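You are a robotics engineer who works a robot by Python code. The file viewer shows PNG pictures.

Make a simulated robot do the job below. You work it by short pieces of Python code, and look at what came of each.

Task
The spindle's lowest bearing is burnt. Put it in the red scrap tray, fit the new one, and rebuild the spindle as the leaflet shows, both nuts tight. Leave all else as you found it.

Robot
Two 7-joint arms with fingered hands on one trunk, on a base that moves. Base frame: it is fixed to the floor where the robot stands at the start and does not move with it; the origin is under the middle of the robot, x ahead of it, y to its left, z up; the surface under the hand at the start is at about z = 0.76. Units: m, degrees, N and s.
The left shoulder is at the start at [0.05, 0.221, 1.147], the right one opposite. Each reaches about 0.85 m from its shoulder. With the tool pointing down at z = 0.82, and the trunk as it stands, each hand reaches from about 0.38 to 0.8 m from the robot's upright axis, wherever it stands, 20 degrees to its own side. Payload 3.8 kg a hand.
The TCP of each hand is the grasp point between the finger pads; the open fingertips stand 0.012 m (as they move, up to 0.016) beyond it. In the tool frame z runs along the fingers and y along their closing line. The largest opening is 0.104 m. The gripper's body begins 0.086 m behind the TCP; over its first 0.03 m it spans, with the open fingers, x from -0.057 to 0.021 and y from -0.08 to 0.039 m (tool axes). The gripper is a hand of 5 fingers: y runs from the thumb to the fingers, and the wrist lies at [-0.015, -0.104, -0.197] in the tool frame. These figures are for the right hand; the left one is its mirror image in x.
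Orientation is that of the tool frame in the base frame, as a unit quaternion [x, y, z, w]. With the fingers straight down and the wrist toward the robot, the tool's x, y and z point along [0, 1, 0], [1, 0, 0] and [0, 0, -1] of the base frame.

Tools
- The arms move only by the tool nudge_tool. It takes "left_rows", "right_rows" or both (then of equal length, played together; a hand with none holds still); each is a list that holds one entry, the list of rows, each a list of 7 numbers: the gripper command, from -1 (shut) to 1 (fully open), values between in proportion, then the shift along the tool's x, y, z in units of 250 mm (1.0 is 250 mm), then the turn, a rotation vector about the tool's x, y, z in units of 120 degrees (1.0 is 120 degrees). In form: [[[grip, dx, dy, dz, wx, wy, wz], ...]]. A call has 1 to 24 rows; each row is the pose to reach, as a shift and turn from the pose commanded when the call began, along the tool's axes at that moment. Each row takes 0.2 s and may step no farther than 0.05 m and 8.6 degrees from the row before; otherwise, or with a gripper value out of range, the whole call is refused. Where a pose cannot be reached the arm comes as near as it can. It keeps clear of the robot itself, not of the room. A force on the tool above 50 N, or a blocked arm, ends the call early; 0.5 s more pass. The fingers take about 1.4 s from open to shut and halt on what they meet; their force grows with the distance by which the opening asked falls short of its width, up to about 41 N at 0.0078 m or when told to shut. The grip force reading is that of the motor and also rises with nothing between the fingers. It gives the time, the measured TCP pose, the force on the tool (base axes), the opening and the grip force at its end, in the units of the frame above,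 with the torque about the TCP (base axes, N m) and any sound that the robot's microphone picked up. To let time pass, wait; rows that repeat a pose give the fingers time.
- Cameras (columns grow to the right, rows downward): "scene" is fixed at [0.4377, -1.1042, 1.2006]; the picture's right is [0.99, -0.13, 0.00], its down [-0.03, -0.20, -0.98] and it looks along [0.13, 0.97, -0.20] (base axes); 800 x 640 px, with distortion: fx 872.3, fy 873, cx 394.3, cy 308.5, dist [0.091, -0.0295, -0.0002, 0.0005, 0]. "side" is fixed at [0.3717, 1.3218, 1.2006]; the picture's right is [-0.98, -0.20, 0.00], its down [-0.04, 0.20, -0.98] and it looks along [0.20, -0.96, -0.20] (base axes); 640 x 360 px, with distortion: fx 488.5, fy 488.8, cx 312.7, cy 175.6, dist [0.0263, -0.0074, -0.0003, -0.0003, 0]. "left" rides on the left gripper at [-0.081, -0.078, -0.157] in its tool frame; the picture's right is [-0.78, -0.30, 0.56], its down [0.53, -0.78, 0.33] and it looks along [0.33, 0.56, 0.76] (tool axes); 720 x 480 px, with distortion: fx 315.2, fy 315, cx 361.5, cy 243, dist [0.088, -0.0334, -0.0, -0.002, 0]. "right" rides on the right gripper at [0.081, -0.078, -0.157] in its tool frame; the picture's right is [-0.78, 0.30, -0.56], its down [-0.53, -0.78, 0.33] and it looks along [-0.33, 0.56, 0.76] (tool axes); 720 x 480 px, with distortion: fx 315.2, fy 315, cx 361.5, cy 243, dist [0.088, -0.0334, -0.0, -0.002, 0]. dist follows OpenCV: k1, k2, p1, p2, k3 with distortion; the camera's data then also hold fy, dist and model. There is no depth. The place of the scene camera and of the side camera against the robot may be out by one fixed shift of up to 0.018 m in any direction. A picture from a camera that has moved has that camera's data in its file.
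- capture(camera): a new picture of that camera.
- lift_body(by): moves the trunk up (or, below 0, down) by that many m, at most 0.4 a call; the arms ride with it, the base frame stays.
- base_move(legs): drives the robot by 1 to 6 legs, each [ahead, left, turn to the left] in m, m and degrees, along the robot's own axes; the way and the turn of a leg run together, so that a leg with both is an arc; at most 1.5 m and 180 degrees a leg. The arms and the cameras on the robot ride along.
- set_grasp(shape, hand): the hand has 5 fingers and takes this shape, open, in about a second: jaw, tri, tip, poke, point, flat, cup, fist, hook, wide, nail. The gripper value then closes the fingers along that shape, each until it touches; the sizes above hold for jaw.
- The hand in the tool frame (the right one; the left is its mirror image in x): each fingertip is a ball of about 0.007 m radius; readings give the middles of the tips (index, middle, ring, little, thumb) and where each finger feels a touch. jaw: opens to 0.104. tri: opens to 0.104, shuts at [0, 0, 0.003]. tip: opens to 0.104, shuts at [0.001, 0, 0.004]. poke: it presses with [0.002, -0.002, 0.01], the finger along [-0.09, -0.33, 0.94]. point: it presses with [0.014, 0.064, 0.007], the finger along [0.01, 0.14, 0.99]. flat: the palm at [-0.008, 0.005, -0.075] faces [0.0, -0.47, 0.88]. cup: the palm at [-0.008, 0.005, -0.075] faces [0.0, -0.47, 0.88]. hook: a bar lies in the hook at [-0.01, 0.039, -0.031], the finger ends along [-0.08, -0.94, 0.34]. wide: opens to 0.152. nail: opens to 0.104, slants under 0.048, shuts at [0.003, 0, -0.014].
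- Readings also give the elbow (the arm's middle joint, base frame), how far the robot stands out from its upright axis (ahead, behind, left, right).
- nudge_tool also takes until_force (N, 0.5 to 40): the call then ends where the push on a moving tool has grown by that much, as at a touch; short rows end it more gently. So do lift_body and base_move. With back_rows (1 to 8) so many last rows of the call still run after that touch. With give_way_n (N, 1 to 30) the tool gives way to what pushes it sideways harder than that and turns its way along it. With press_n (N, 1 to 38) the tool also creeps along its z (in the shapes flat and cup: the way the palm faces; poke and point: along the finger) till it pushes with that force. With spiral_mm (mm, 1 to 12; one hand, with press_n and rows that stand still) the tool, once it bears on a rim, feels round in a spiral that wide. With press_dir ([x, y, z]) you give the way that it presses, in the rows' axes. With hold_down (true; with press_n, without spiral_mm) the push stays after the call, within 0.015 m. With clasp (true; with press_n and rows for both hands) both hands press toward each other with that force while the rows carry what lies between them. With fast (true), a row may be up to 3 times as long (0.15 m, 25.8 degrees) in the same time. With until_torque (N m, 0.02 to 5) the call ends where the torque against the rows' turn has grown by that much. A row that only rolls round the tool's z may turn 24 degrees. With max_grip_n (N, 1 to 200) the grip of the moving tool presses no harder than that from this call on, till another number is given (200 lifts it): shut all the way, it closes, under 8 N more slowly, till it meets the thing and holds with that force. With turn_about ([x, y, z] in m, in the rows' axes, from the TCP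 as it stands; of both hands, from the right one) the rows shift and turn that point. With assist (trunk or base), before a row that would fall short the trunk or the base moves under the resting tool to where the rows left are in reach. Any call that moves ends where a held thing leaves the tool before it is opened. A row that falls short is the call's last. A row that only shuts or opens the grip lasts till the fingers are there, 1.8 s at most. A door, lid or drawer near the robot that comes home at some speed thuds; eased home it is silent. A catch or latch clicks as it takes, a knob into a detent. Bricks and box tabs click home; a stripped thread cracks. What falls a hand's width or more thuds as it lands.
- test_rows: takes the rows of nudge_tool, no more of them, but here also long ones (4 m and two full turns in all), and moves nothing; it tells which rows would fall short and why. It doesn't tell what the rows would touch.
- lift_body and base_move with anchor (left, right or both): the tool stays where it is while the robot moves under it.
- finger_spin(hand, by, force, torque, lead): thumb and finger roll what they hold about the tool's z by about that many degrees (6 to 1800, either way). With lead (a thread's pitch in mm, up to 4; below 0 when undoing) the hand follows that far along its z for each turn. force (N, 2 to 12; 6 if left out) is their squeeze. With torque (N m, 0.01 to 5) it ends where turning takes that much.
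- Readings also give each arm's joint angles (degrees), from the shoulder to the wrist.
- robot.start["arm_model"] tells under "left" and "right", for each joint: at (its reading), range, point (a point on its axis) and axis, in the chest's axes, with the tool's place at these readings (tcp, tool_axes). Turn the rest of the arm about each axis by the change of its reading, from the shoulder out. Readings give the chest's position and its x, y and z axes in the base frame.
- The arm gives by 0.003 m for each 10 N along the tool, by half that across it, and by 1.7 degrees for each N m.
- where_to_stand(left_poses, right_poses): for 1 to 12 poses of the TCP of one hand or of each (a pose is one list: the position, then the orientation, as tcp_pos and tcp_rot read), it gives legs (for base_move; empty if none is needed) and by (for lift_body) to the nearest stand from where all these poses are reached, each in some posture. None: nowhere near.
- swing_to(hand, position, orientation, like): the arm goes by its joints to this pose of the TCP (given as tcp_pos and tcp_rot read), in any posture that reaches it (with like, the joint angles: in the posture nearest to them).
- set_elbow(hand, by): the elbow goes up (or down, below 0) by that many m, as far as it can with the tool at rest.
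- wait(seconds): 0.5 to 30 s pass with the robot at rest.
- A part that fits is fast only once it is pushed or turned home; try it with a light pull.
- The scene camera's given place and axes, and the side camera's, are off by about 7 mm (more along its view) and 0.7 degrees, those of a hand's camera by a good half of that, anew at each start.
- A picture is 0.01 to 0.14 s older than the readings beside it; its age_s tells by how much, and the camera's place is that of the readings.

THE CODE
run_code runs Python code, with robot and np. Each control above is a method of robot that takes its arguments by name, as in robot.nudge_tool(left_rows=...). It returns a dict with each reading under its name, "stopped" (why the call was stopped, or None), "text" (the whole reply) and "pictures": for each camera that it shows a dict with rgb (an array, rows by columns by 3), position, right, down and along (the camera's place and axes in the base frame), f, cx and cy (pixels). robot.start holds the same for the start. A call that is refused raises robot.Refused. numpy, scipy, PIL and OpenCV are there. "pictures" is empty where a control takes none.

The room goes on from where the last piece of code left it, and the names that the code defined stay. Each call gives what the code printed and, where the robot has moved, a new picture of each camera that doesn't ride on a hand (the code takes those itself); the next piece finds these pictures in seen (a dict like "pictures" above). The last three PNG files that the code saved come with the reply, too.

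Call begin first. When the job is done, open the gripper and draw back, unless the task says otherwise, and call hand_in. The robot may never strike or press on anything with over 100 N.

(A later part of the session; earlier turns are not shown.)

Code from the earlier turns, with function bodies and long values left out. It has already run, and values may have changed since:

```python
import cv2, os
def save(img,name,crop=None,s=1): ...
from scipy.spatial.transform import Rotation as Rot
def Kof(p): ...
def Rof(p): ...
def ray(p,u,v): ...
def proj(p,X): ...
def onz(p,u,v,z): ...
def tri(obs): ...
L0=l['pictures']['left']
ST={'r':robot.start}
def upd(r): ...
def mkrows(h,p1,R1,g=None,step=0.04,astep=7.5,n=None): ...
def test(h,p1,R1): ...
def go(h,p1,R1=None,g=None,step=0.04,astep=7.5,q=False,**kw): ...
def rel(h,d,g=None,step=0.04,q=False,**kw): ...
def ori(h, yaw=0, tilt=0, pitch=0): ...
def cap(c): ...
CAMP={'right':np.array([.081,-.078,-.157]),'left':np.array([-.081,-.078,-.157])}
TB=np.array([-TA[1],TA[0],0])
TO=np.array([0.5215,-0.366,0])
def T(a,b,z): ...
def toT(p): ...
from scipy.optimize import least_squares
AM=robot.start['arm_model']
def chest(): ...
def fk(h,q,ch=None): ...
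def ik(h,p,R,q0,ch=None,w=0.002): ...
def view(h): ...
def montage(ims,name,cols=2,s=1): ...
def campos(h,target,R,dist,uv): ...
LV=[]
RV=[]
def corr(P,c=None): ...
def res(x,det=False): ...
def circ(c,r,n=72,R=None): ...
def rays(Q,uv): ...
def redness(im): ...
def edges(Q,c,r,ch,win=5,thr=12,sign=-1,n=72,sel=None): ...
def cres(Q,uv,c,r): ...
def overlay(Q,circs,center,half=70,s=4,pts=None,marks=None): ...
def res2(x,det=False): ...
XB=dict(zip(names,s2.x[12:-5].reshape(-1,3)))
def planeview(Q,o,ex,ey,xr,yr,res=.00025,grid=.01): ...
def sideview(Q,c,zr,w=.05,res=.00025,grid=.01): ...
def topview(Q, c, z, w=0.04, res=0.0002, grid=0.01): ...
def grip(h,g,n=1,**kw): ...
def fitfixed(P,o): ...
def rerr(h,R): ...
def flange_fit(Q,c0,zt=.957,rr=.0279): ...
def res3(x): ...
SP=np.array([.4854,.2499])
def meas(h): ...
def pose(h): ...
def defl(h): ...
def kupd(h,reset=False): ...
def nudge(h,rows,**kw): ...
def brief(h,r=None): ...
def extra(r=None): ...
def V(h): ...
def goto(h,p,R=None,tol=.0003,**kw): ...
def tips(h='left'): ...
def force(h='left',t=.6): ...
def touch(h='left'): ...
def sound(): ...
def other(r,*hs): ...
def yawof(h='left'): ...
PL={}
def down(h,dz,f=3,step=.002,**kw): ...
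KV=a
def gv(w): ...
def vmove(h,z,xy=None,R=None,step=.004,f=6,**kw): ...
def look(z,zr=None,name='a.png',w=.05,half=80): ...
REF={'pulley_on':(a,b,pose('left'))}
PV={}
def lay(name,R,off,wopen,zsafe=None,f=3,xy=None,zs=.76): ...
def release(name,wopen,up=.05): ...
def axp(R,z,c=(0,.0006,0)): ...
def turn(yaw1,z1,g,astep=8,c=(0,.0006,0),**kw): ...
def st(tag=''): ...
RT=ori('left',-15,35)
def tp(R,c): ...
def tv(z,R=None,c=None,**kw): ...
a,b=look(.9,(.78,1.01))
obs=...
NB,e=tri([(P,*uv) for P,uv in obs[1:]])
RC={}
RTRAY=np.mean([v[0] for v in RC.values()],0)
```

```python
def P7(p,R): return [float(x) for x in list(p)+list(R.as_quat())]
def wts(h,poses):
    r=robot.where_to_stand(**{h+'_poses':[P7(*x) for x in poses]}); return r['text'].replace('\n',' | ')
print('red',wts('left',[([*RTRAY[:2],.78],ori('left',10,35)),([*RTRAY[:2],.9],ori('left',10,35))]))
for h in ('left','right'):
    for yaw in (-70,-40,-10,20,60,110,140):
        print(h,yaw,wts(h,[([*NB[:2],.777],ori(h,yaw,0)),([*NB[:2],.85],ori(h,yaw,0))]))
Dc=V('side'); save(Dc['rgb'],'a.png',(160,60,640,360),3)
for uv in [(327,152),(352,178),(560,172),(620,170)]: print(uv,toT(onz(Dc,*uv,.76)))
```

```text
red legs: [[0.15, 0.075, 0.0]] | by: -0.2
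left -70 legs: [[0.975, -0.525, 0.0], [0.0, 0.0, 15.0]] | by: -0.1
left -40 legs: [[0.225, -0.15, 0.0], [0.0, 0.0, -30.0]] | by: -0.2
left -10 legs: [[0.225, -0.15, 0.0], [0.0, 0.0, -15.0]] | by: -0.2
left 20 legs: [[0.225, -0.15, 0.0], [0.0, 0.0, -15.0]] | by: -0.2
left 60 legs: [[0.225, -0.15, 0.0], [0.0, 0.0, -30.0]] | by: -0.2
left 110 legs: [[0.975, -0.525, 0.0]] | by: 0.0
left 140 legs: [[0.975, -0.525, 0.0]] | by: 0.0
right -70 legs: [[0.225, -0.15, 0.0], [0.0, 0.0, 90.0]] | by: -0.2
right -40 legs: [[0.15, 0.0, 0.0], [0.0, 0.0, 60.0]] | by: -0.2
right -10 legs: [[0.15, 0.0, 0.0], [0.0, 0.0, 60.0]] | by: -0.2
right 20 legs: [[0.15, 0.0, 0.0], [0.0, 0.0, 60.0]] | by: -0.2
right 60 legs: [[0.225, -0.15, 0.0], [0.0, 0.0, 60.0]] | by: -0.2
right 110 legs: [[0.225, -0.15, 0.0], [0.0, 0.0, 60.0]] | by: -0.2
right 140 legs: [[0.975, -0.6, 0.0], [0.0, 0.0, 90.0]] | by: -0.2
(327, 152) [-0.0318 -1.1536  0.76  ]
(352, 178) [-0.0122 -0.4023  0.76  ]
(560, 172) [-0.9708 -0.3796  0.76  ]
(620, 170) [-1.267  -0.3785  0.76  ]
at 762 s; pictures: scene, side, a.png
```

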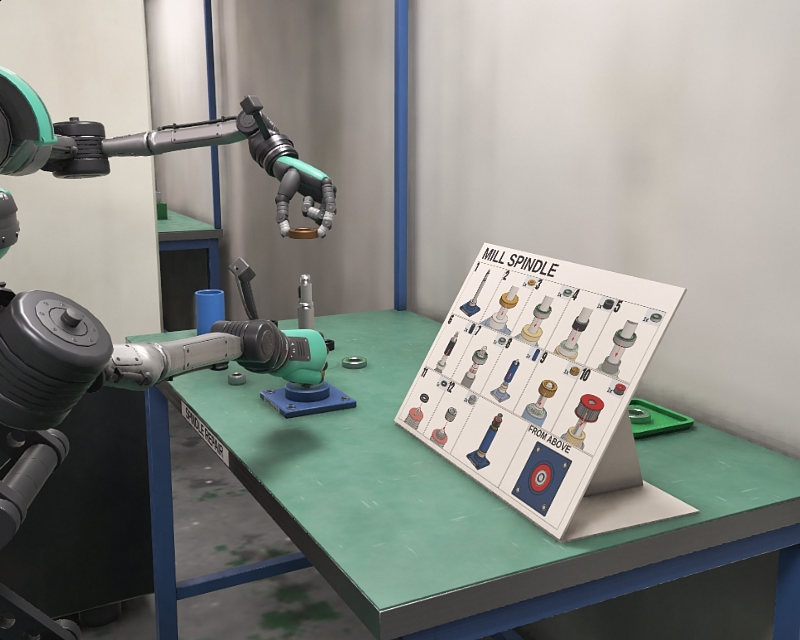

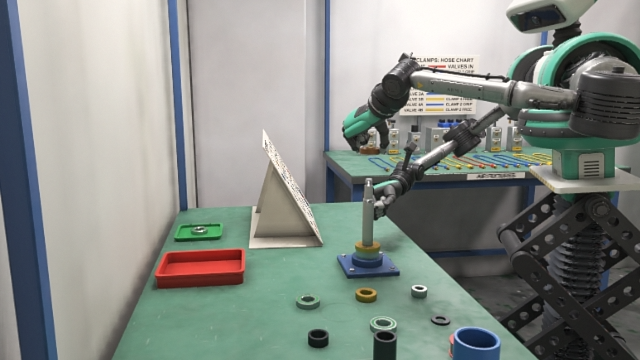

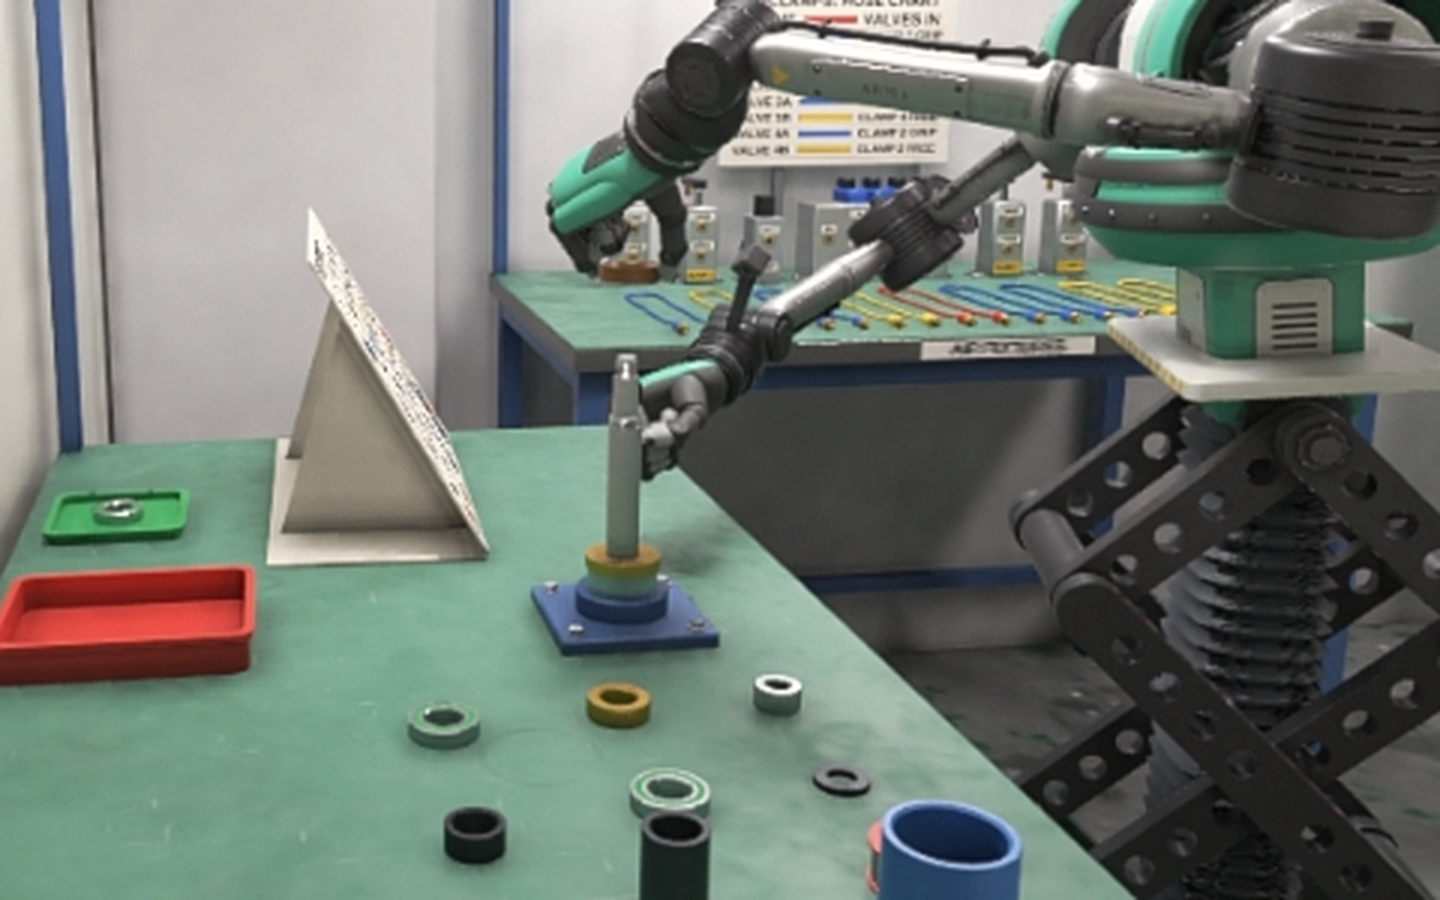

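```python
go('right',[.43,.06,.93],None,q=True)
go('right',[.45,-.15,1.08],ori('right',0,20),q=True)
W=[]
for p,R in (([.48,-.25,1.12],ori('right',-40,0,-15)),([.40,-.42,1.12],ori('right',-75,0,-15))):
    print(test('right',p,R).split('\n')[0])
    go('right',p,R); W.append(V('right'))
montage([w['rgb'] for w in W],'a.png',1,1.6)
```

```text
(filter reset, off by [ 0.6  3.4 -2.6] 0.1 )
   (filter reset, off by [ 2.  -2.1  4.3] 0.2 )
every row is in reach
   (filter reset, off by [-4.5 -0.2 -1.9] 0.6 )
R t=767 cmd [ 475.5 -250.2 1118.1] meas [ 475.5 -250.2 1118.1] F [1.0, -0.2, -0.2] M [-0.01, -0.01, 0.01] open 0.0962 gf 0.1 stop: None
   | left_touch: [[0.0002, 0.0228, 0.0034], -, -, -, [-0.0008, -0.0243, 0.0029]]
every row is in reach
   (filter reset, off by [ 3.9 -0.9  1. ] 0.2 )
R t=768 cmd [ 403.9 -420.9 1121. ] meas [ 403.9 -420.9 1121. ] F [-0.6, 0.0, 0.7] M [0.03, 0.02, -0.01] open 0.0962 gf 0.0 stop: None
   | left_touch: [[0.0001, 0.0218, 0.0027], -, -, -, [-0.0009, -0.0235, 0.0031]]
at 768 s; pictures: scene, side, a.png
```

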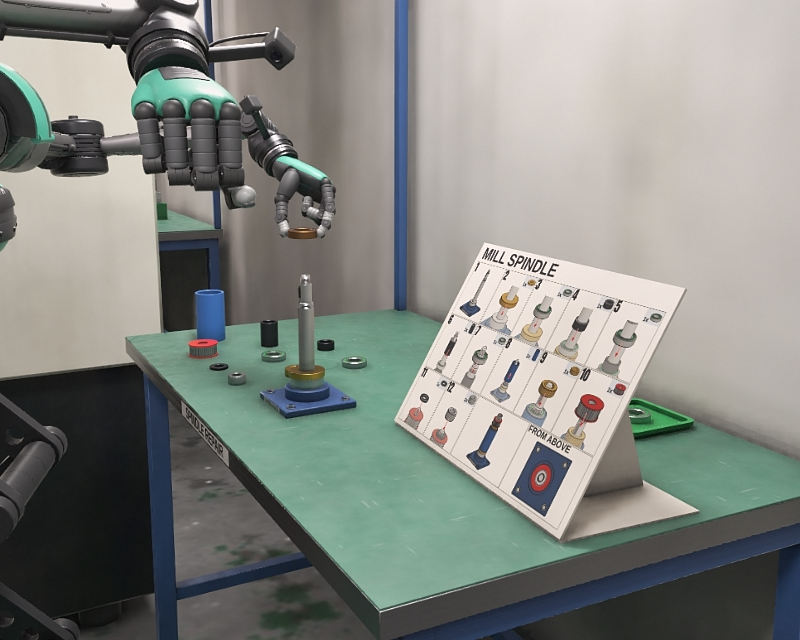

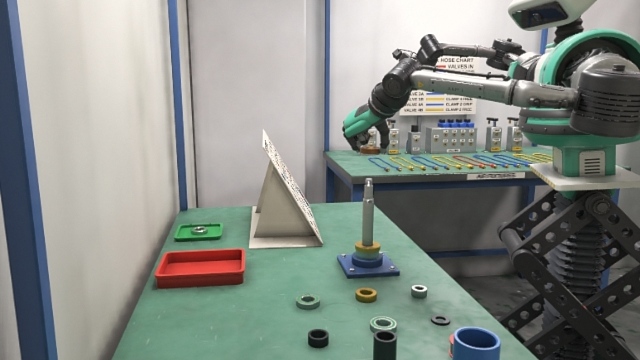

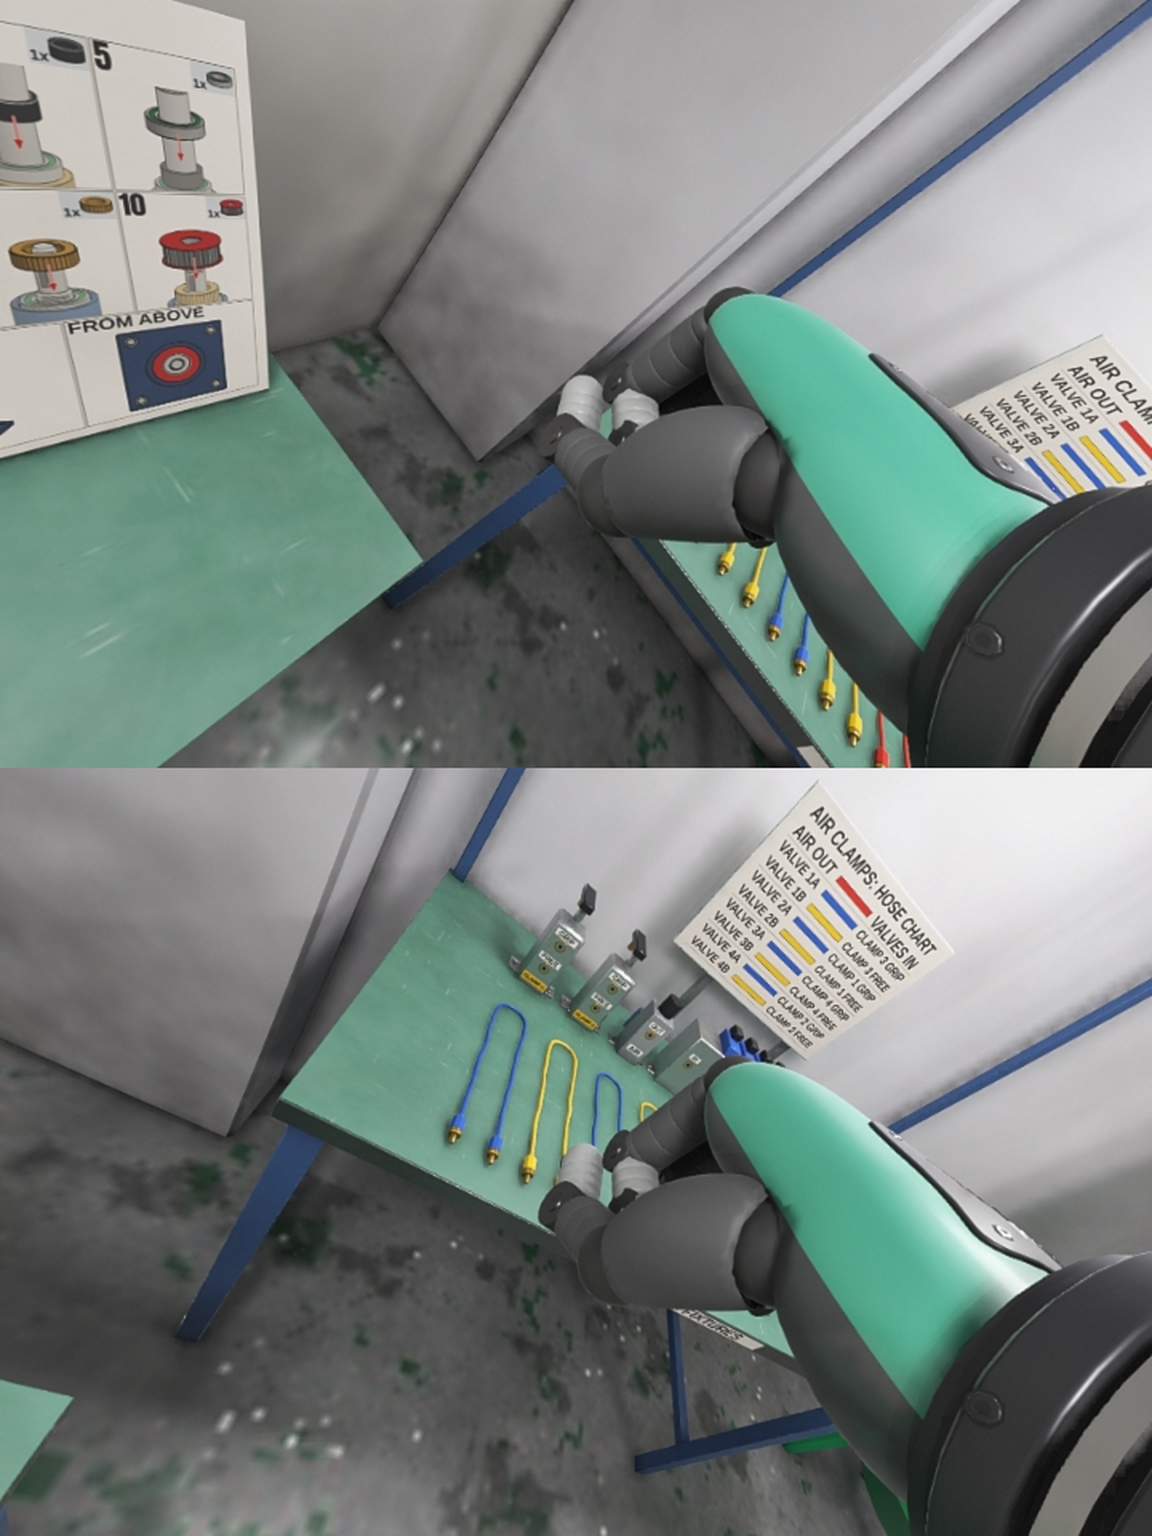

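```python
Dc=V('side');Sc=V('scene')
X,e=tri([(W[1],175.6,207),(Dc,352,178)]); print('bench corner',toT(X),e,'leg',toT(onz(W[1],117.5,356,0)))
print('left knee',tri([(Dc,521.7,256.7),(Sc,60,462)]),'right knee',tri([(Dc,503,230),(Sc,5,555)]))
print('plate',onz(Dc,160+1108/3,60+322/3,.87),onz(Dc,160+1185/3,60+385/3,.87))
go('right',[.36,-.28,1.08],ori('right',-20,0,0),q=True)
p=[.33,-.25,1.0];R=ori('right',-10,0,35); print(test('right',p,R).split('\n')[0])
go('right',p,R); w=V('right')
save(w['rgb'],'a.png',None,1.8); print(ST['r']['stands out'],ST['r']['chest position'])
```

```text
bench corner [ 0.0146 -0.2907  0.7843] [0.0015302344781548357, 0.001530234478155057] leg [-0.0248 -0.3182  0.    ]
left knee (array([0.1317, 0.094 , 0.7476]), [0.013784594771025093, 0.013784594771025145]) right knee (array([ 0.1327, -0.1553,  0.7386]), [0.011308760341414354, 0.011308760341414327])
plate [-0.0149 -0.5246  0.87  ] [-0.0147 -0.1851  0.87  ]
   (filter reset, off by [  9.8 -33.   12.2] 14.0 )
every row is in reach
R t=772 cmd [ 328.8 -250.6 1000.7] meas [ 327.8 -251.2 1001.3] F [-0.6, 0.7, -0.4] M [0.02, 0.0, 0.0] open 0.0962 gf 0.1 stop: None
   | left_touch: [[-0.0004, 0.0216, 0.0035], -, -, -, [-0.0001, -0.0234, 0.003]]
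[0.544, 0.319, 0.573, 0.573] [0.0005, -0.0005, 1.1871]
at 772 s; pictures: scene, side, a.png
```

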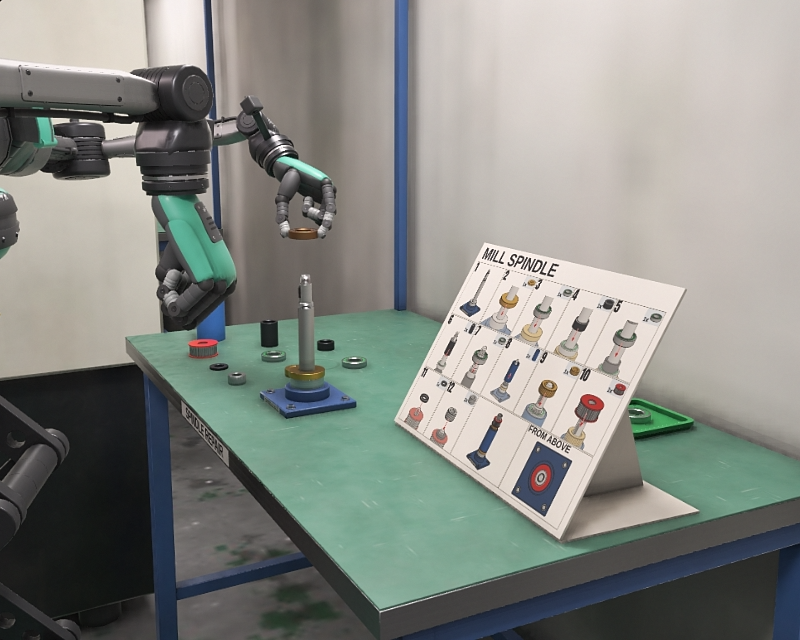

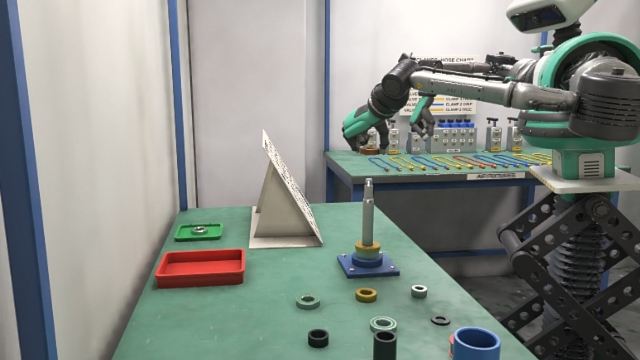

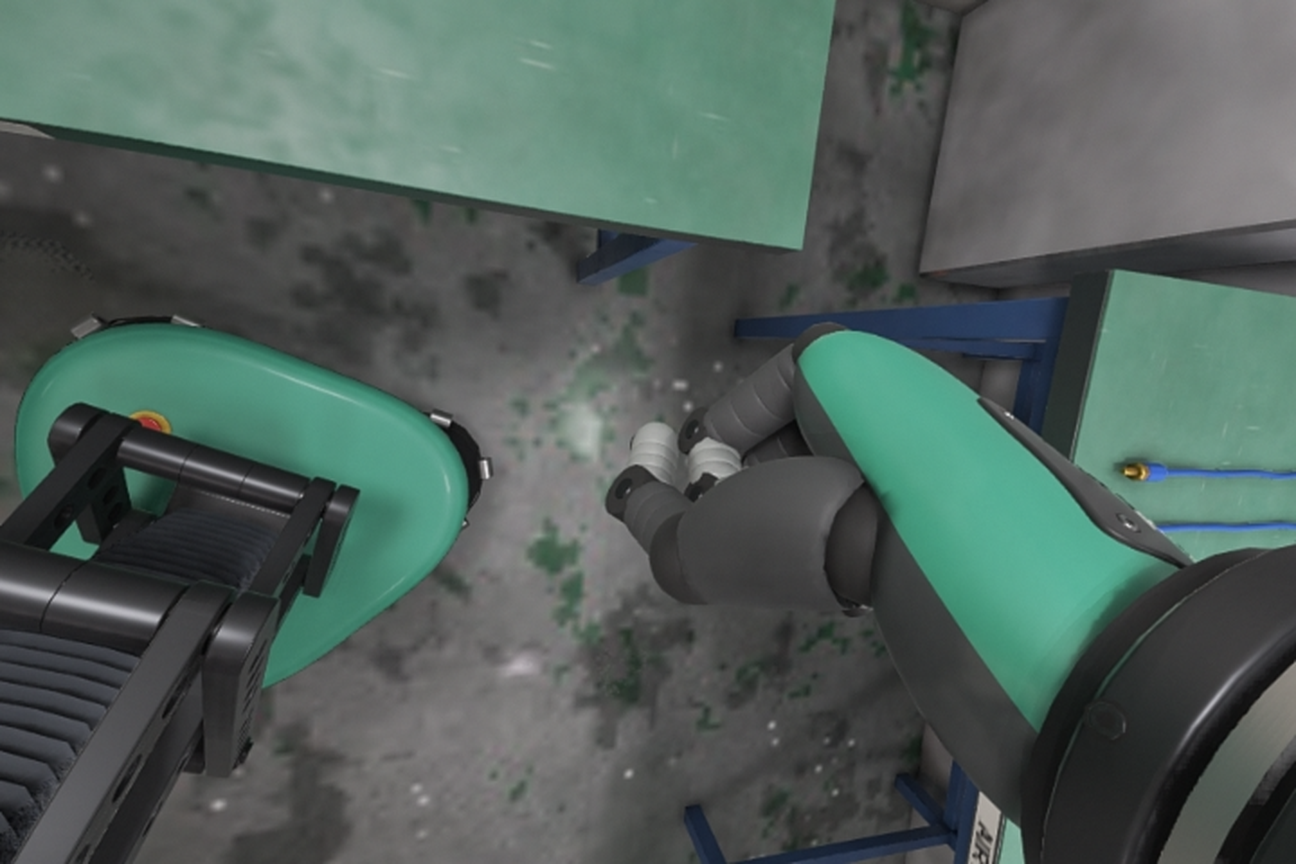

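```python
for z in (.3,.35,.4,.45): print(z,onz(w,358/1.8,490/1.8,z),onz(w,50/1.8,425/1.8,z))
for z in (.72,.75,.78): print(z,onz(w,279/1.8,600/1.8,z))
for uv in [(490,470),(440,415),(185,318),(80,322),(15,440)]: print('base',onz(w,uv[0]/1.8,uv[1]/1.8,.12))
print('leg',toT(onz(w,585/1.8,283/1.8,0)),'edge',toT(onz(w,802/1.8,250/1.8,.76)),toT(onz(w,50/1.8,125/1.8,.76)))
print('partition',toT(onz(Sc,150,596,0)),toT(onz(Sc,40,620,0)))
for y in (.12,.15,.18):
    o,d=ray(Dc,555,188); print('plate corner',o+d*(y-o[1])/d[1]); o,d=ray(Dc,529.3,167.3); print('   far',o+d*(-y-o[1])/d[1])
# look to the left and behind with the right camera is not possible; use earlier left views
save(PV['housing']['rgb'],'a.png',None,1.5)
Ph=PV['housing']; print(toT(onz(Ph,331,445,0)),toT(onz(Ph,378,452,0)),toT(onz(Ph,331,445,.76)))
print('back edge',toT(onz(Ph,316,82,.76)),toT(onz(Ph,395,2,.76)))
```

```text
0.3 [ 0.0974 -0.1183  0.3   ] [0.0613 0.208  0.3   ]
0.35 [ 0.1127 -0.1213  0.35  ] [0.0786 0.1864 0.35  ]
0.4 [ 0.128  -0.1243  0.4   ] [0.096  0.1648 0.4   ]
0.45 [ 0.1433 -0.1273  0.45  ] [0.1134 0.1432 0.45  ]
0.72 [ 0.1324 -0.1266  0.72  ]
0.75 [ 0.1477 -0.1296  0.75  ]
0.78 [ 0.163  -0.1325  0.78  ]
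base [ 0.1507 -0.2919  0.12  ]
base [ 0.2119 -0.1769  0.12  ]
base [0.2111 0.1936 0.12  ]
base [0.1526 0.299  0.12  ]
base [-0.0364  0.3143  0.12  ]
leg [0.0402 0.0246 0.    ] edge [ 0.0081 -0.0101  0.76  ] [0.0062 0.4465 0.76  ]
partition [0.0936 1.4681 0.    ] [-0.164   1.4864  0.    ]
plate corner [0.0668 0.12   0.9363]
   far [ 0.0733 -0.12    0.9409]
plate corner [0.0748 0.15   0.9427]
   far [ 0.0668 -0.15    0.9357]
plate corner [0.0828 0.18   0.9491]
   far [ 0.0603 -0.18    0.9304]
[0.1321 1.8655 0.    ] [0.0763 1.6781 0.    ] [0.1047 1.2447 0.76  ]
back edge [0.6528 1.1552 0.76  ] [0.6693 0.9813 0.76  ]
at 772 s; pictures: a.png
```

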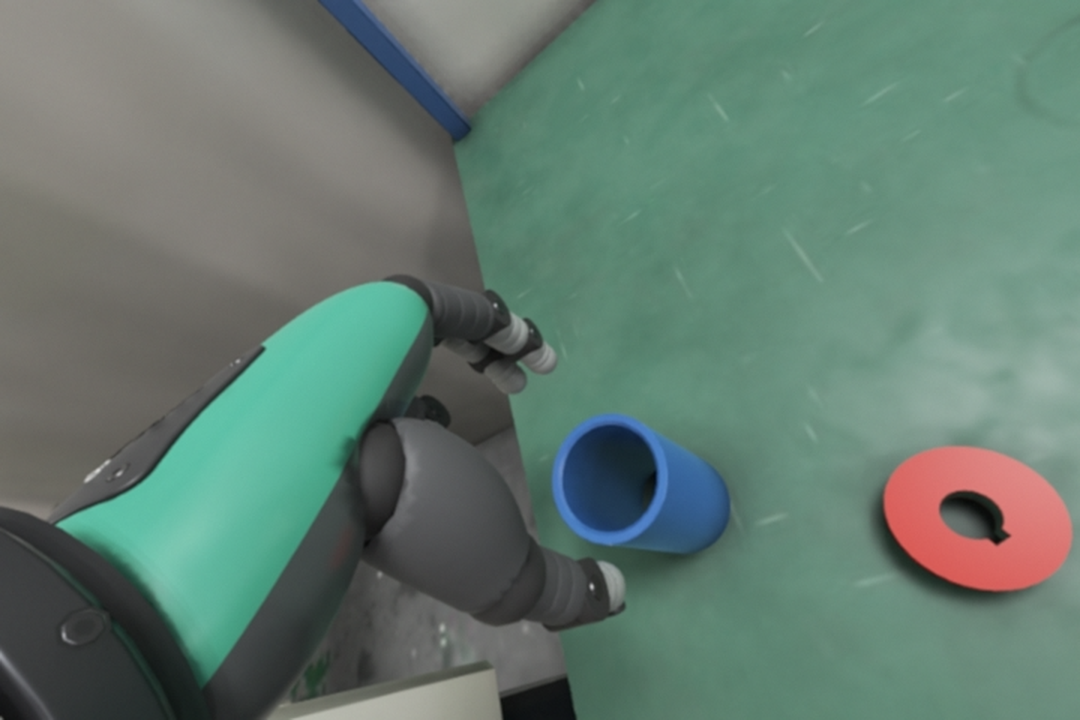

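```python
from scipy.spatial import cKDTree
def quad(A,B,C,D,n=40):
    s=np.linspace(0,1,n)[:,None,None];t=np.linspace(0,1,n)[None,:,None]
    return ((1-s)*((1-t)*A+t*B)+s*((1-t)*D+t*C)).reshape(-1,3)
Dc=V('side')
for uv in [(160+283/3,60+532/3),(160+335/3,60+305/3)]:
    o,d=ray(Dc,*uv); 
    for b_ in (.36,.39):
        t=(b_-(o-TO)@TB)/(d@TB); print(toT(o+t*d))
OB={'leaflet':np.r_[quad(XB['BL'],XB['TL'],XB['TR'],XB['BR']),quad(T(.26,.39,.76),T(.44,.39,.76),T(.385,.39,.98),T(.38,.39,.98),20),quad(T(.44,.39,.76),T(.385,.39,.98),T(.37,.05,.98),T(.43,.05,.76),20)],
    'shaft':np.array([[*SP,z] for z in np.arange(.76,.975,.005)]),
    'wall':quad(T(.672,-.05,.76),T(.672,1.2,.76),T(.672,1.2,1.5),T(.672,-.05,1.5),90),
    'housing':np.concatenate([circ([*PL['housing'][0][:2],z],.029,16) for z in (.8,.83,.862)]),
    'redtray':np.concatenate([np.linspace(T(a0,b0,.797),T(a1,b1,.797),15) for a0,b0,a1,b1 in [(.455,.5,.455,.645),(.455,.645,.635,.645),(.635,.645,.635,.5),(.635,.5,.455,.5)]])}
KD={k:cKDTree(v) for k,v in OB.items()}
def spheres(h,q,ch=None):
    p,R,pts=fk(h,q,ch); S=[]
    for A,B,r,nm in ((pts[1],pts[3],.05,'upper'),(pts[3],pts[5],.04,'fore'),(pts[5],p+R.apply([.015,0,-.085]),.048,'hand')):
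        S+=[(x,r,nm) for x in np.linspace(A,B,10)]
    S+=[(pts[3],.085,'elbow'),(pts[5],.058,'wrist'),(p+R.apply(CAMP[h]),.025,'cam')]
    S+=[(p+R.apply(v),.011,'finger') for v in ([0,.045,0],[0,.052,-.03],[0,-.045,0],[0,-.05,-.03],[.045,.035,-.06],[.02,.035,-.04])]
    return S
def clear(h,q,ch=None):
    S=spheres(h,q,ch); X=np.array([s[0] for s in S]); r=np.array([s[1] for s in S]); out={}
    for k,t in KD.items():
        d=t.query(X)[0]-r-(.0125 if k=='shaft' else 0); i=np.argmin(d); out[k]=(round(float(d[i]),3),S[i][2])
    return out
def chest_at(a_,b_,psi,z):
    hd=20-psi; Rz=Rot.from_euler('z',hd,degrees=True); cx=.0116-.33*(z-1.1528); pt=8.1-72*(z-1.1528)
    return T(a_,b_,0)+Rz.apply([cx,0,z]),(Rz*Rot.from_euler('y',pt,degrees=True)).as_matrix()
def ik_sw(h,p,R,q0,ch,ez):
    rg=np.array(AM[h]['range'])
    def f(q):
        p_,R_,pts=fk(h,q,ch); return np.r_[(p_-p)*10,(R_.inv()*R).as_rotvec()*3,(pts[3][2]-ez)*.3]
    s=least_squares(f,np.clip(q0,rg[:,0]+5.1,rg[:,1]-5.1),bounds=(rg[:,0]+5,rg[:,1]-5),max_nfev=40)
    return s.x,np.linalg.norm(f(s.x)[:6])
q0=np.array([50,70,-40,40,110,-60,-20.])
for (a_,b_,psi,z) in [(-.18,.75,90,1.13),(-.18,.80,90,1.13),(-.18,.70,90,1.13),(-.18,.80,90,1.08)]:
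    ch=chest_at(a_,b_,psi,z)
    for yaw,tilt in ((10,35),(-10,35),(-30,0),(0,20)):
        R=ori('left',yaw,tilt); p=tp(R,[*NB[:2],.772])
        q,e=ik_sw('left',p,R,q0,ch,1.06)
        print((a_,b_,psi,z),yaw,tilt,np.round(q),round(e,3),toT(fk('left',q,ch)[2][3]).round(2),{k:v for k,v in clear('left',q,ch).items() if v[0]<.08})
```

```text
[0.4282 0.36   0.7681]
[0.4287 0.39   0.7781]
[0.3773 0.36   0.9735]
[0.379  0.39   0.9786]
(-0.18, 0.75, 90, 1.13) 10 35 [  2.  79. -14.  60.  62. -20.  86.] 0.0 [0.33 0.67 1.06] {'leaflet': (0.048, 'wrist'), 'wall': (0.025, 'finger')}
(-0.18, 0.75, 90, 1.13) -10 35 [ 36.  78. -51.  40. 144. -25.  -5.] 0.0 [0.32 0.64 1.06] {'leaflet': (0.077, 'fore'), 'shaft': (0.073, 'upper'), 'wall': (0.011, 'hand')}
(-0.18, 0.75, 90, 1.13) -30 0 [ 53.  74. -55.  41.  86. -38.   6.] 0.0 [0.31 0.61 1.06] {'leaflet': (0.016, 'fore'), 'shaft': (0.066, 'upper'), 'wall': (0.023, 'finger')}
(-0.18, 0.75, 90, 1.13) 0 20 [ 29.  78. -35.  53.  73. -32.  57.] 0.0 [0.32 0.64 1.06] {'leaflet': (0.034, 'fore'), 'shaft': (0.078, 'upper'), 'wall': (0.024, 'finger')}
(-0.18, 0.8, 90, 1.13) 10 35 [ 54.  75. -70.  47.  73. -19.  81.] 0.0 [0.32 0.66 1.06] {'leaflet': (0.048, 'wrist'), 'wall': (0.025, 'finger')}
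(-0.18, 0.8, 90, 1.13) -10 35 [ 59.  59. -39.  11. 115. -36.  -9.] 0.025 [0.28 0.6  1.03] {'leaflet': (0.058, 'fore'), 'shaft': (0.025, 'elbow'), 'wall': (0.013, 'hand')}
(-0.18, 0.8, 90, 1.13) -30 0 [ 72.  55. -50.  11.  78. -41. -11.] 0.055 [0.27 0.57 1.05] {'leaflet': (-0.007, 'fore'), 'shaft': (0.027, 'elbow'), 'wall': (0.026, 'finger')}
(-0.18, 0.8, 90, 1.13) 0 20 [ 60.  68. -63.  35.  79. -33.  48.] 0.001 [0.3  0.63 1.05] {'leaflet': (0.028, 'fore'), 'shaft': (0.057, 'elbow'), 'wall': (0.024, 'finger')}
(-0.18, 0.7, 90, 1.13) 10 35 [ 57.  94. -90.  69.  48.  -9. 119.] 0.001 [0.33 0.64 1.12] {'leaflet': (0.044, 'fore'), 'wall': (0.025, 'finger')}
(-0.18, 0.7, 90, 1.13) -10 35 [-18.  78.   5.  51. 138. -24.  -3.] 0.0 [0.33 0.64 1.06] {'shaft': (0.068, 'upper'), 'wall': (0.011, 'hand')}
(-0.18, 0.7, 90, 1.13) -30 0 [  5.  79.  -8.  56.  82. -37.  10.] 0.0 [0.33 0.62 1.06] {'leaflet': (0.022, 'fore'), 'shaft': (0.066, 'upper'), 'wall': (0.023, 'finger')}
(-0.18, 0.7, 90, 1.13) 0 20 [  92.   92. -115.   64.   82.  -22.   64.] 0.001 [0.33 0.63 1.11] {'leaflet': (0.027, 'fore'), 'wall': (0.024, 'finger')}
(-0.18, 0.8, 90, 1.08) 10 35 [ 80.  86. -93.  59.  72. -22.  87.] 0.0 [0.33 0.68 1.05] {'leaflet': (0.048, 'wrist'), 'wall': (0.025, 'finger')}
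(-0.18, 0.8, 90, 1.08) -10 35 [  84.   79. -101.   40.  149.  -26.    1.] 0.001 [0.32 0.65 1.04] {'shaft': (0.063, 'upper'), 'wall': (0.011, 'hand')}
(-0.18, 0.8, 90, 1.08) -30 0 [  93.   71. -100.   35.  102.  -39.    4.] 0.002 [0.31 0.61 1.04] {'leaflet': (0.016, 'fore'), 'shaft': (0.046, 'upper'), 'wall': (0.022, 'finger')}
(-0.18, 0.8, 90, 1.08) 0 20 [ 85.  80. -91.  50.  83. -34.  56.] 0.0 [0.32 0.65 1.04] {'leaflet': (0.037, 'fore'), 'shaft': (0.066, 'upper'), 'wall': (0.024, 'finger')}
at 772 s; pictures: none, as the robot has not moved
```

```python
go('right',[.36,-.22,.98],ori('right',-10,20,0),q=True)
other(robot.set_elbow(hand='right',by=-0.2),'right'); print(ST['r']['right_elbow'],ST['r']['stands out'],ST['r']['right_joint angles']); extra()
go('left',[.47,.30,1.09],None,step=.02)
other(robot.base_move(legs=[[0,0,-70]]),'left','right'); brief('left'); extra(); print(ST['r']['robot x, y, heading'])
```

```text
(filter reset, off by [ -8.2 -11.3   6.7] 14.7 )
[0.0518, -0.5104, 1.1508] [0.544, 0.319, 0.573, 0.584] [149.8, 96.5, -138.3, 143.9, -104.2, 74.8, -114.9]
   | left_touch: [[-0.0003, 0.0216, 0.0038], -, -, -, [-0.0007, -0.0247, 0.0033]] | right hand out of reach, approached as far as the arm can: row 1
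L t=776 cmd [ 469.7  299.5 1090.4] meas [ 469.3  299.  1090.9] F [-0.8, -0.2, -1.2] M [0.03, -0.01, 0.0] open 0.0404 gf 8.3 stop: None
   | left_touch: [[0.0002, 0.0222, 0.0041], -, -, -, [-0.0007, -0.0226, 0.0027]]
L t=779 cmd [ 448.4 -330.6 1090.5] meas [ 448.4 -330.6 1090.5] F [1.3, -0.6, -0.7] M [0.02, 0.02, 0.0] open 0.0406 gf 8.1 stop: None
   | left_touch: [[-0.0004, 0.022, 0.0037], -, -, -, [-0.0015, -0.0234, 0.0027]]
[0.002, 0.0007, -69.2]
at 779 s; pictures: scene, side
```

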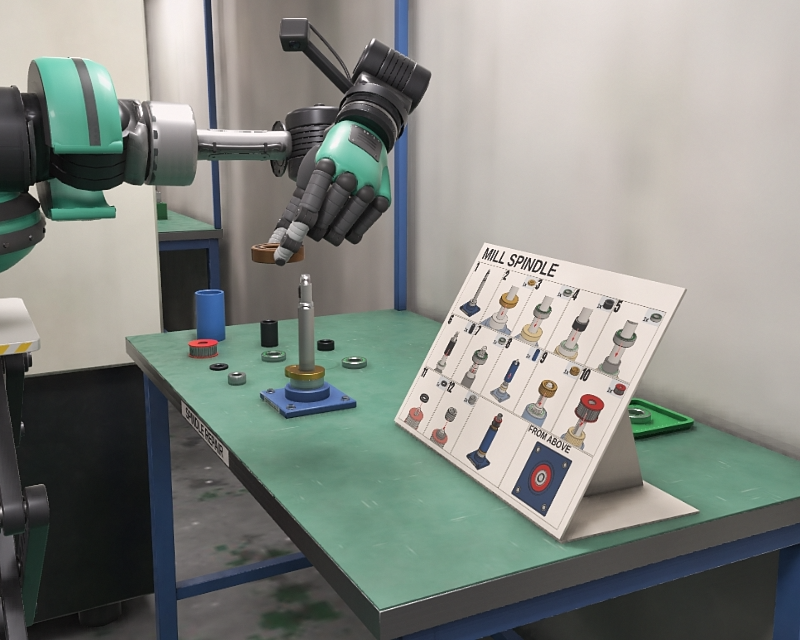

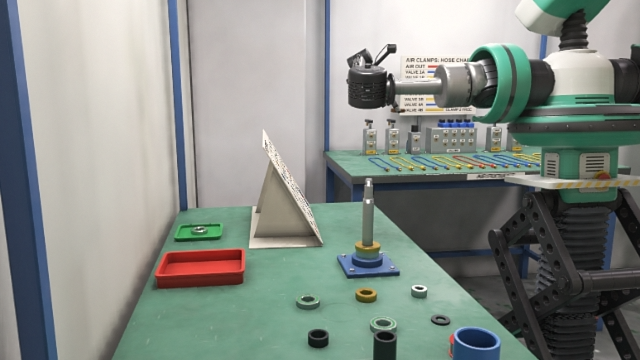

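```python
def bpose(): 
    x,y,h=ST['r']['robot x, y, heading']; return np.array([x,y,0]),h
def drive(p,hd=None,**kw):
    c,h=bpose(); d=Rot.from_euler('z',-h,degrees=True).apply(np.array([p[0],p[1],0])-c)
    legs=[]
    if np.linalg.norm(d)>.002: legs.append([float(d[0]),float(d[1]),0.])
    if hd is not None and abs(hd-h)>.3: legs.append([0.,0.,float(hd-h)])
    r=other(robot.base_move(legs=legs,**kw),'left','right'); c,h=bpose(); print('base',c[:2],toT(c)[:2],h,r['stopped']); extra(); return r
drive(T(-.265,.76,0),-70)
Sc=V('scene');Dc=V('side')
print(ST['r']['chest position'],ST['r']['left_elbow'],toT(pose('left')[0]))
```

```text
base [0.0104 0.2622] [-0.2654  0.7651] -69.8 None
   | left_touch: [[0.0, 0.0219, 0.0034], -, -, -, [-0.0005, -0.0244, 0.002]]
[0.0105, 0.2589, 1.1796] [0.5183, 0.3584, 1.17] [0.0363 0.2953 1.0914]
at 782 s; pictures: scene, side
```

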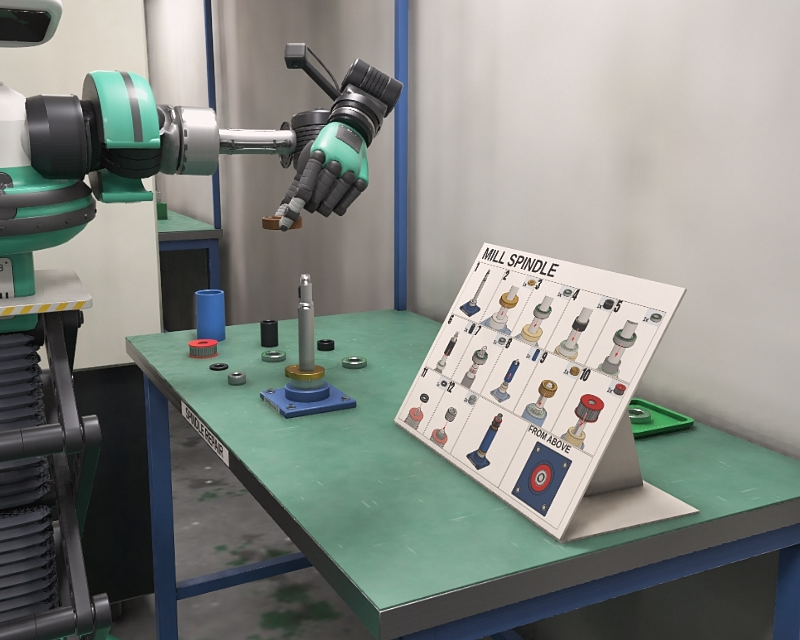

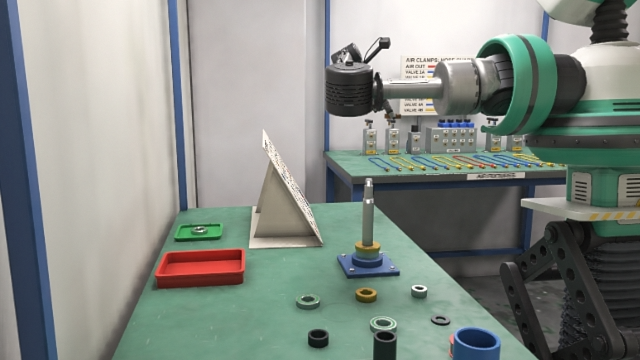

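```python
X,e=tri([(Sc,102,428),(Dc,499,270)]); print('knee',toT(X),e)
X,e=tri([(Sc,92,297),(Dc,521,199)]); print('plate',toT(X),e)
R=ori('left',-40,35)
p=T(.25,.62,1.08)
print(test('left',p,R).split('\n')[0]); 
ch=chest(); q,e=ik_sw('left',p,R,np.array(ST['r']['left_joint angles']),ch,1.18); print(np.round(q),e,clear('left',q))
print(ST['r']['left_joint angles'],yawof())
```

```text
knee [-0.1279  0.6346  0.7532] [0.0024009210981866, 0.002400921098186533]
plate [-0.1216  0.7053  0.9387] [0.00023301859719089752, 0.00023301859719094154]
every row is in reach
[ 149.  142.  -78.  114.   99. -110.   17.] 0.40555432536613 {'leaflet': (0.181, 'finger'), 'shaft': (0.139, 'finger'), 'wall': (0.282, 'wrist'), 'housing': (0.163, 'elbow'), 'redtray': (0.336, 'finger')}
[57.4, 86.1, -38.4, 103.8, 120.2, -62.9, 9.9] -84.59527975302058
at 782 s; pictures: scene, side
```

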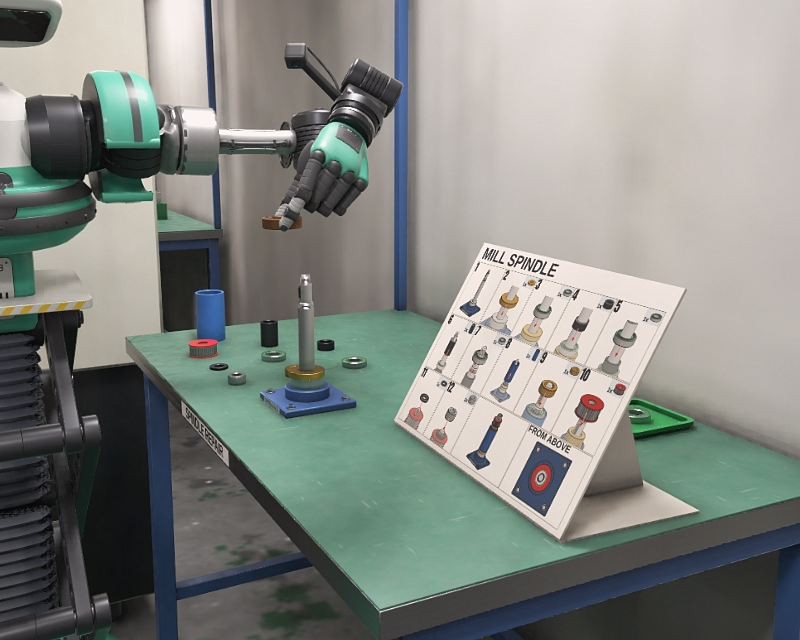

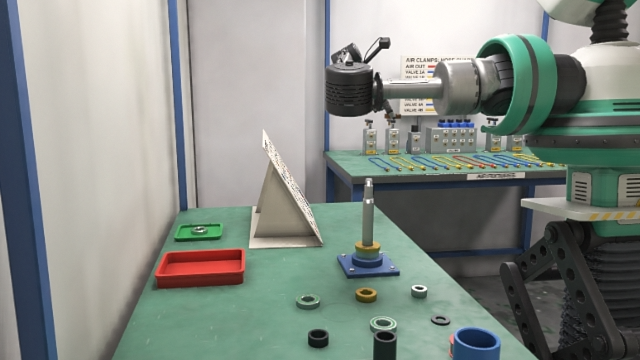

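```python
drive(T(-.183,.765,0))
def state():
    q=ST['r']['left_joint angles']; print('  T',toT(pose('left')[0]).round(3),'q',q,'elbow',toT(ST['r']['left_elbow']).round(3),'chest z',ST['r']['chest position'][2],{k:v for k,v in clear('left',q).items() if v[0]<.1})
state()
for p,R in ((T(.28,.36,1.14),ori('left',-65,35)),(T(.46,.48,1.12),ori('left',-25,33)),(T(.535,.555,1.03),ori('left',5,30))):
    t=test('left',p,R).split('\n')[0]; print(t)
    if 'every row' not in t: break
    go('left',p,R,step=.025,astep=5); state()
a=V('left'); im=a['rgb'].copy()
for X in list(OB['redtray'])+[XB['FB'],XB['BL'],XB['TL'],NB]:
    u=proj(a,X); cv2.circle(im,(int(u[0]),int(u[1])),1,(255,255,0),-1)
save(im,'a.png',None,2)
```

```text
base [0.0852 0.2869] [-0.1867  0.7627] -69.5 None
   | left_touch: [[0.0006, 0.0219, 0.0036], -, -, -, [-0.0009, -0.0236, 0.0031]]
  T [0.117 0.296 1.091] q [57.4, 86.1, -38.4, 103.8, 120.2, -62.9, 9.9] elbow [0.324 0.682 1.168] chest z 1.1807 {}
every row is in reach
L t=786 cmd [ 661.1   69.2 1139.6] meas [ 660.7   70.2 1139.2] F [0.4, 0.3, -1.9] M [-0.01, -0.02, -0.02] open 0.0406 gf 7.8 stop: None
   | left_touch: [[-0.0005, 0.0221, 0.0047], -, -, -, [-0.0005, -0.0239, 0.0035]]
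  T [0.28  0.361 1.14 ] q [60.7, 112.9, -47.5, 97.5, 139.5, -61.8, -0.1] elbow [0.311 0.791 1.246] chest z 1.18 {}
every row is in reach
L t=788 cmd [ 791.1  242.3 1118.7] meas [ 792.5  242.3 1117.4] F [-0.2, 0.2, 0.0] M [0.01, -0.01, 0.04] open 0.0406 gf 8.0 stop: None
   | left_touch: [[-0.0004, 0.0219, 0.0039], -, -, -, [-0.0013, -0.0238, 0.0033]]
  T [0.461 0.479 1.119] q [70.6, 134.6, -68.9, 96.4, 133.9, -48.4, 11.1] elbow [0.26  0.887 1.266] chest z 1.1819 {}
every row is in reach
L t=790 cmd [ 834.3  338.5 1030.2] meas [ 834.1  338.5 1030.4] F [-0.4, 0.1, -0.9] M [-0.01, 0.0, 0.0] open 0.0404 gf 8.0 stop: None
   | left_touch: [[0.0, 0.0218, 0.004], -, -, -, [-0.0014, -0.0238, 0.0025]]
  T [0.535 0.555 1.03 ] q [56.8, 143.1, -84.0, 103.9, 124.3, -19.4, 35.7] elbow [0.232 0.892 1.316] chest z 1.1819 {'wall': (0.072, 'finger')}
at 790 s; pictures: scene, side, a.png
```

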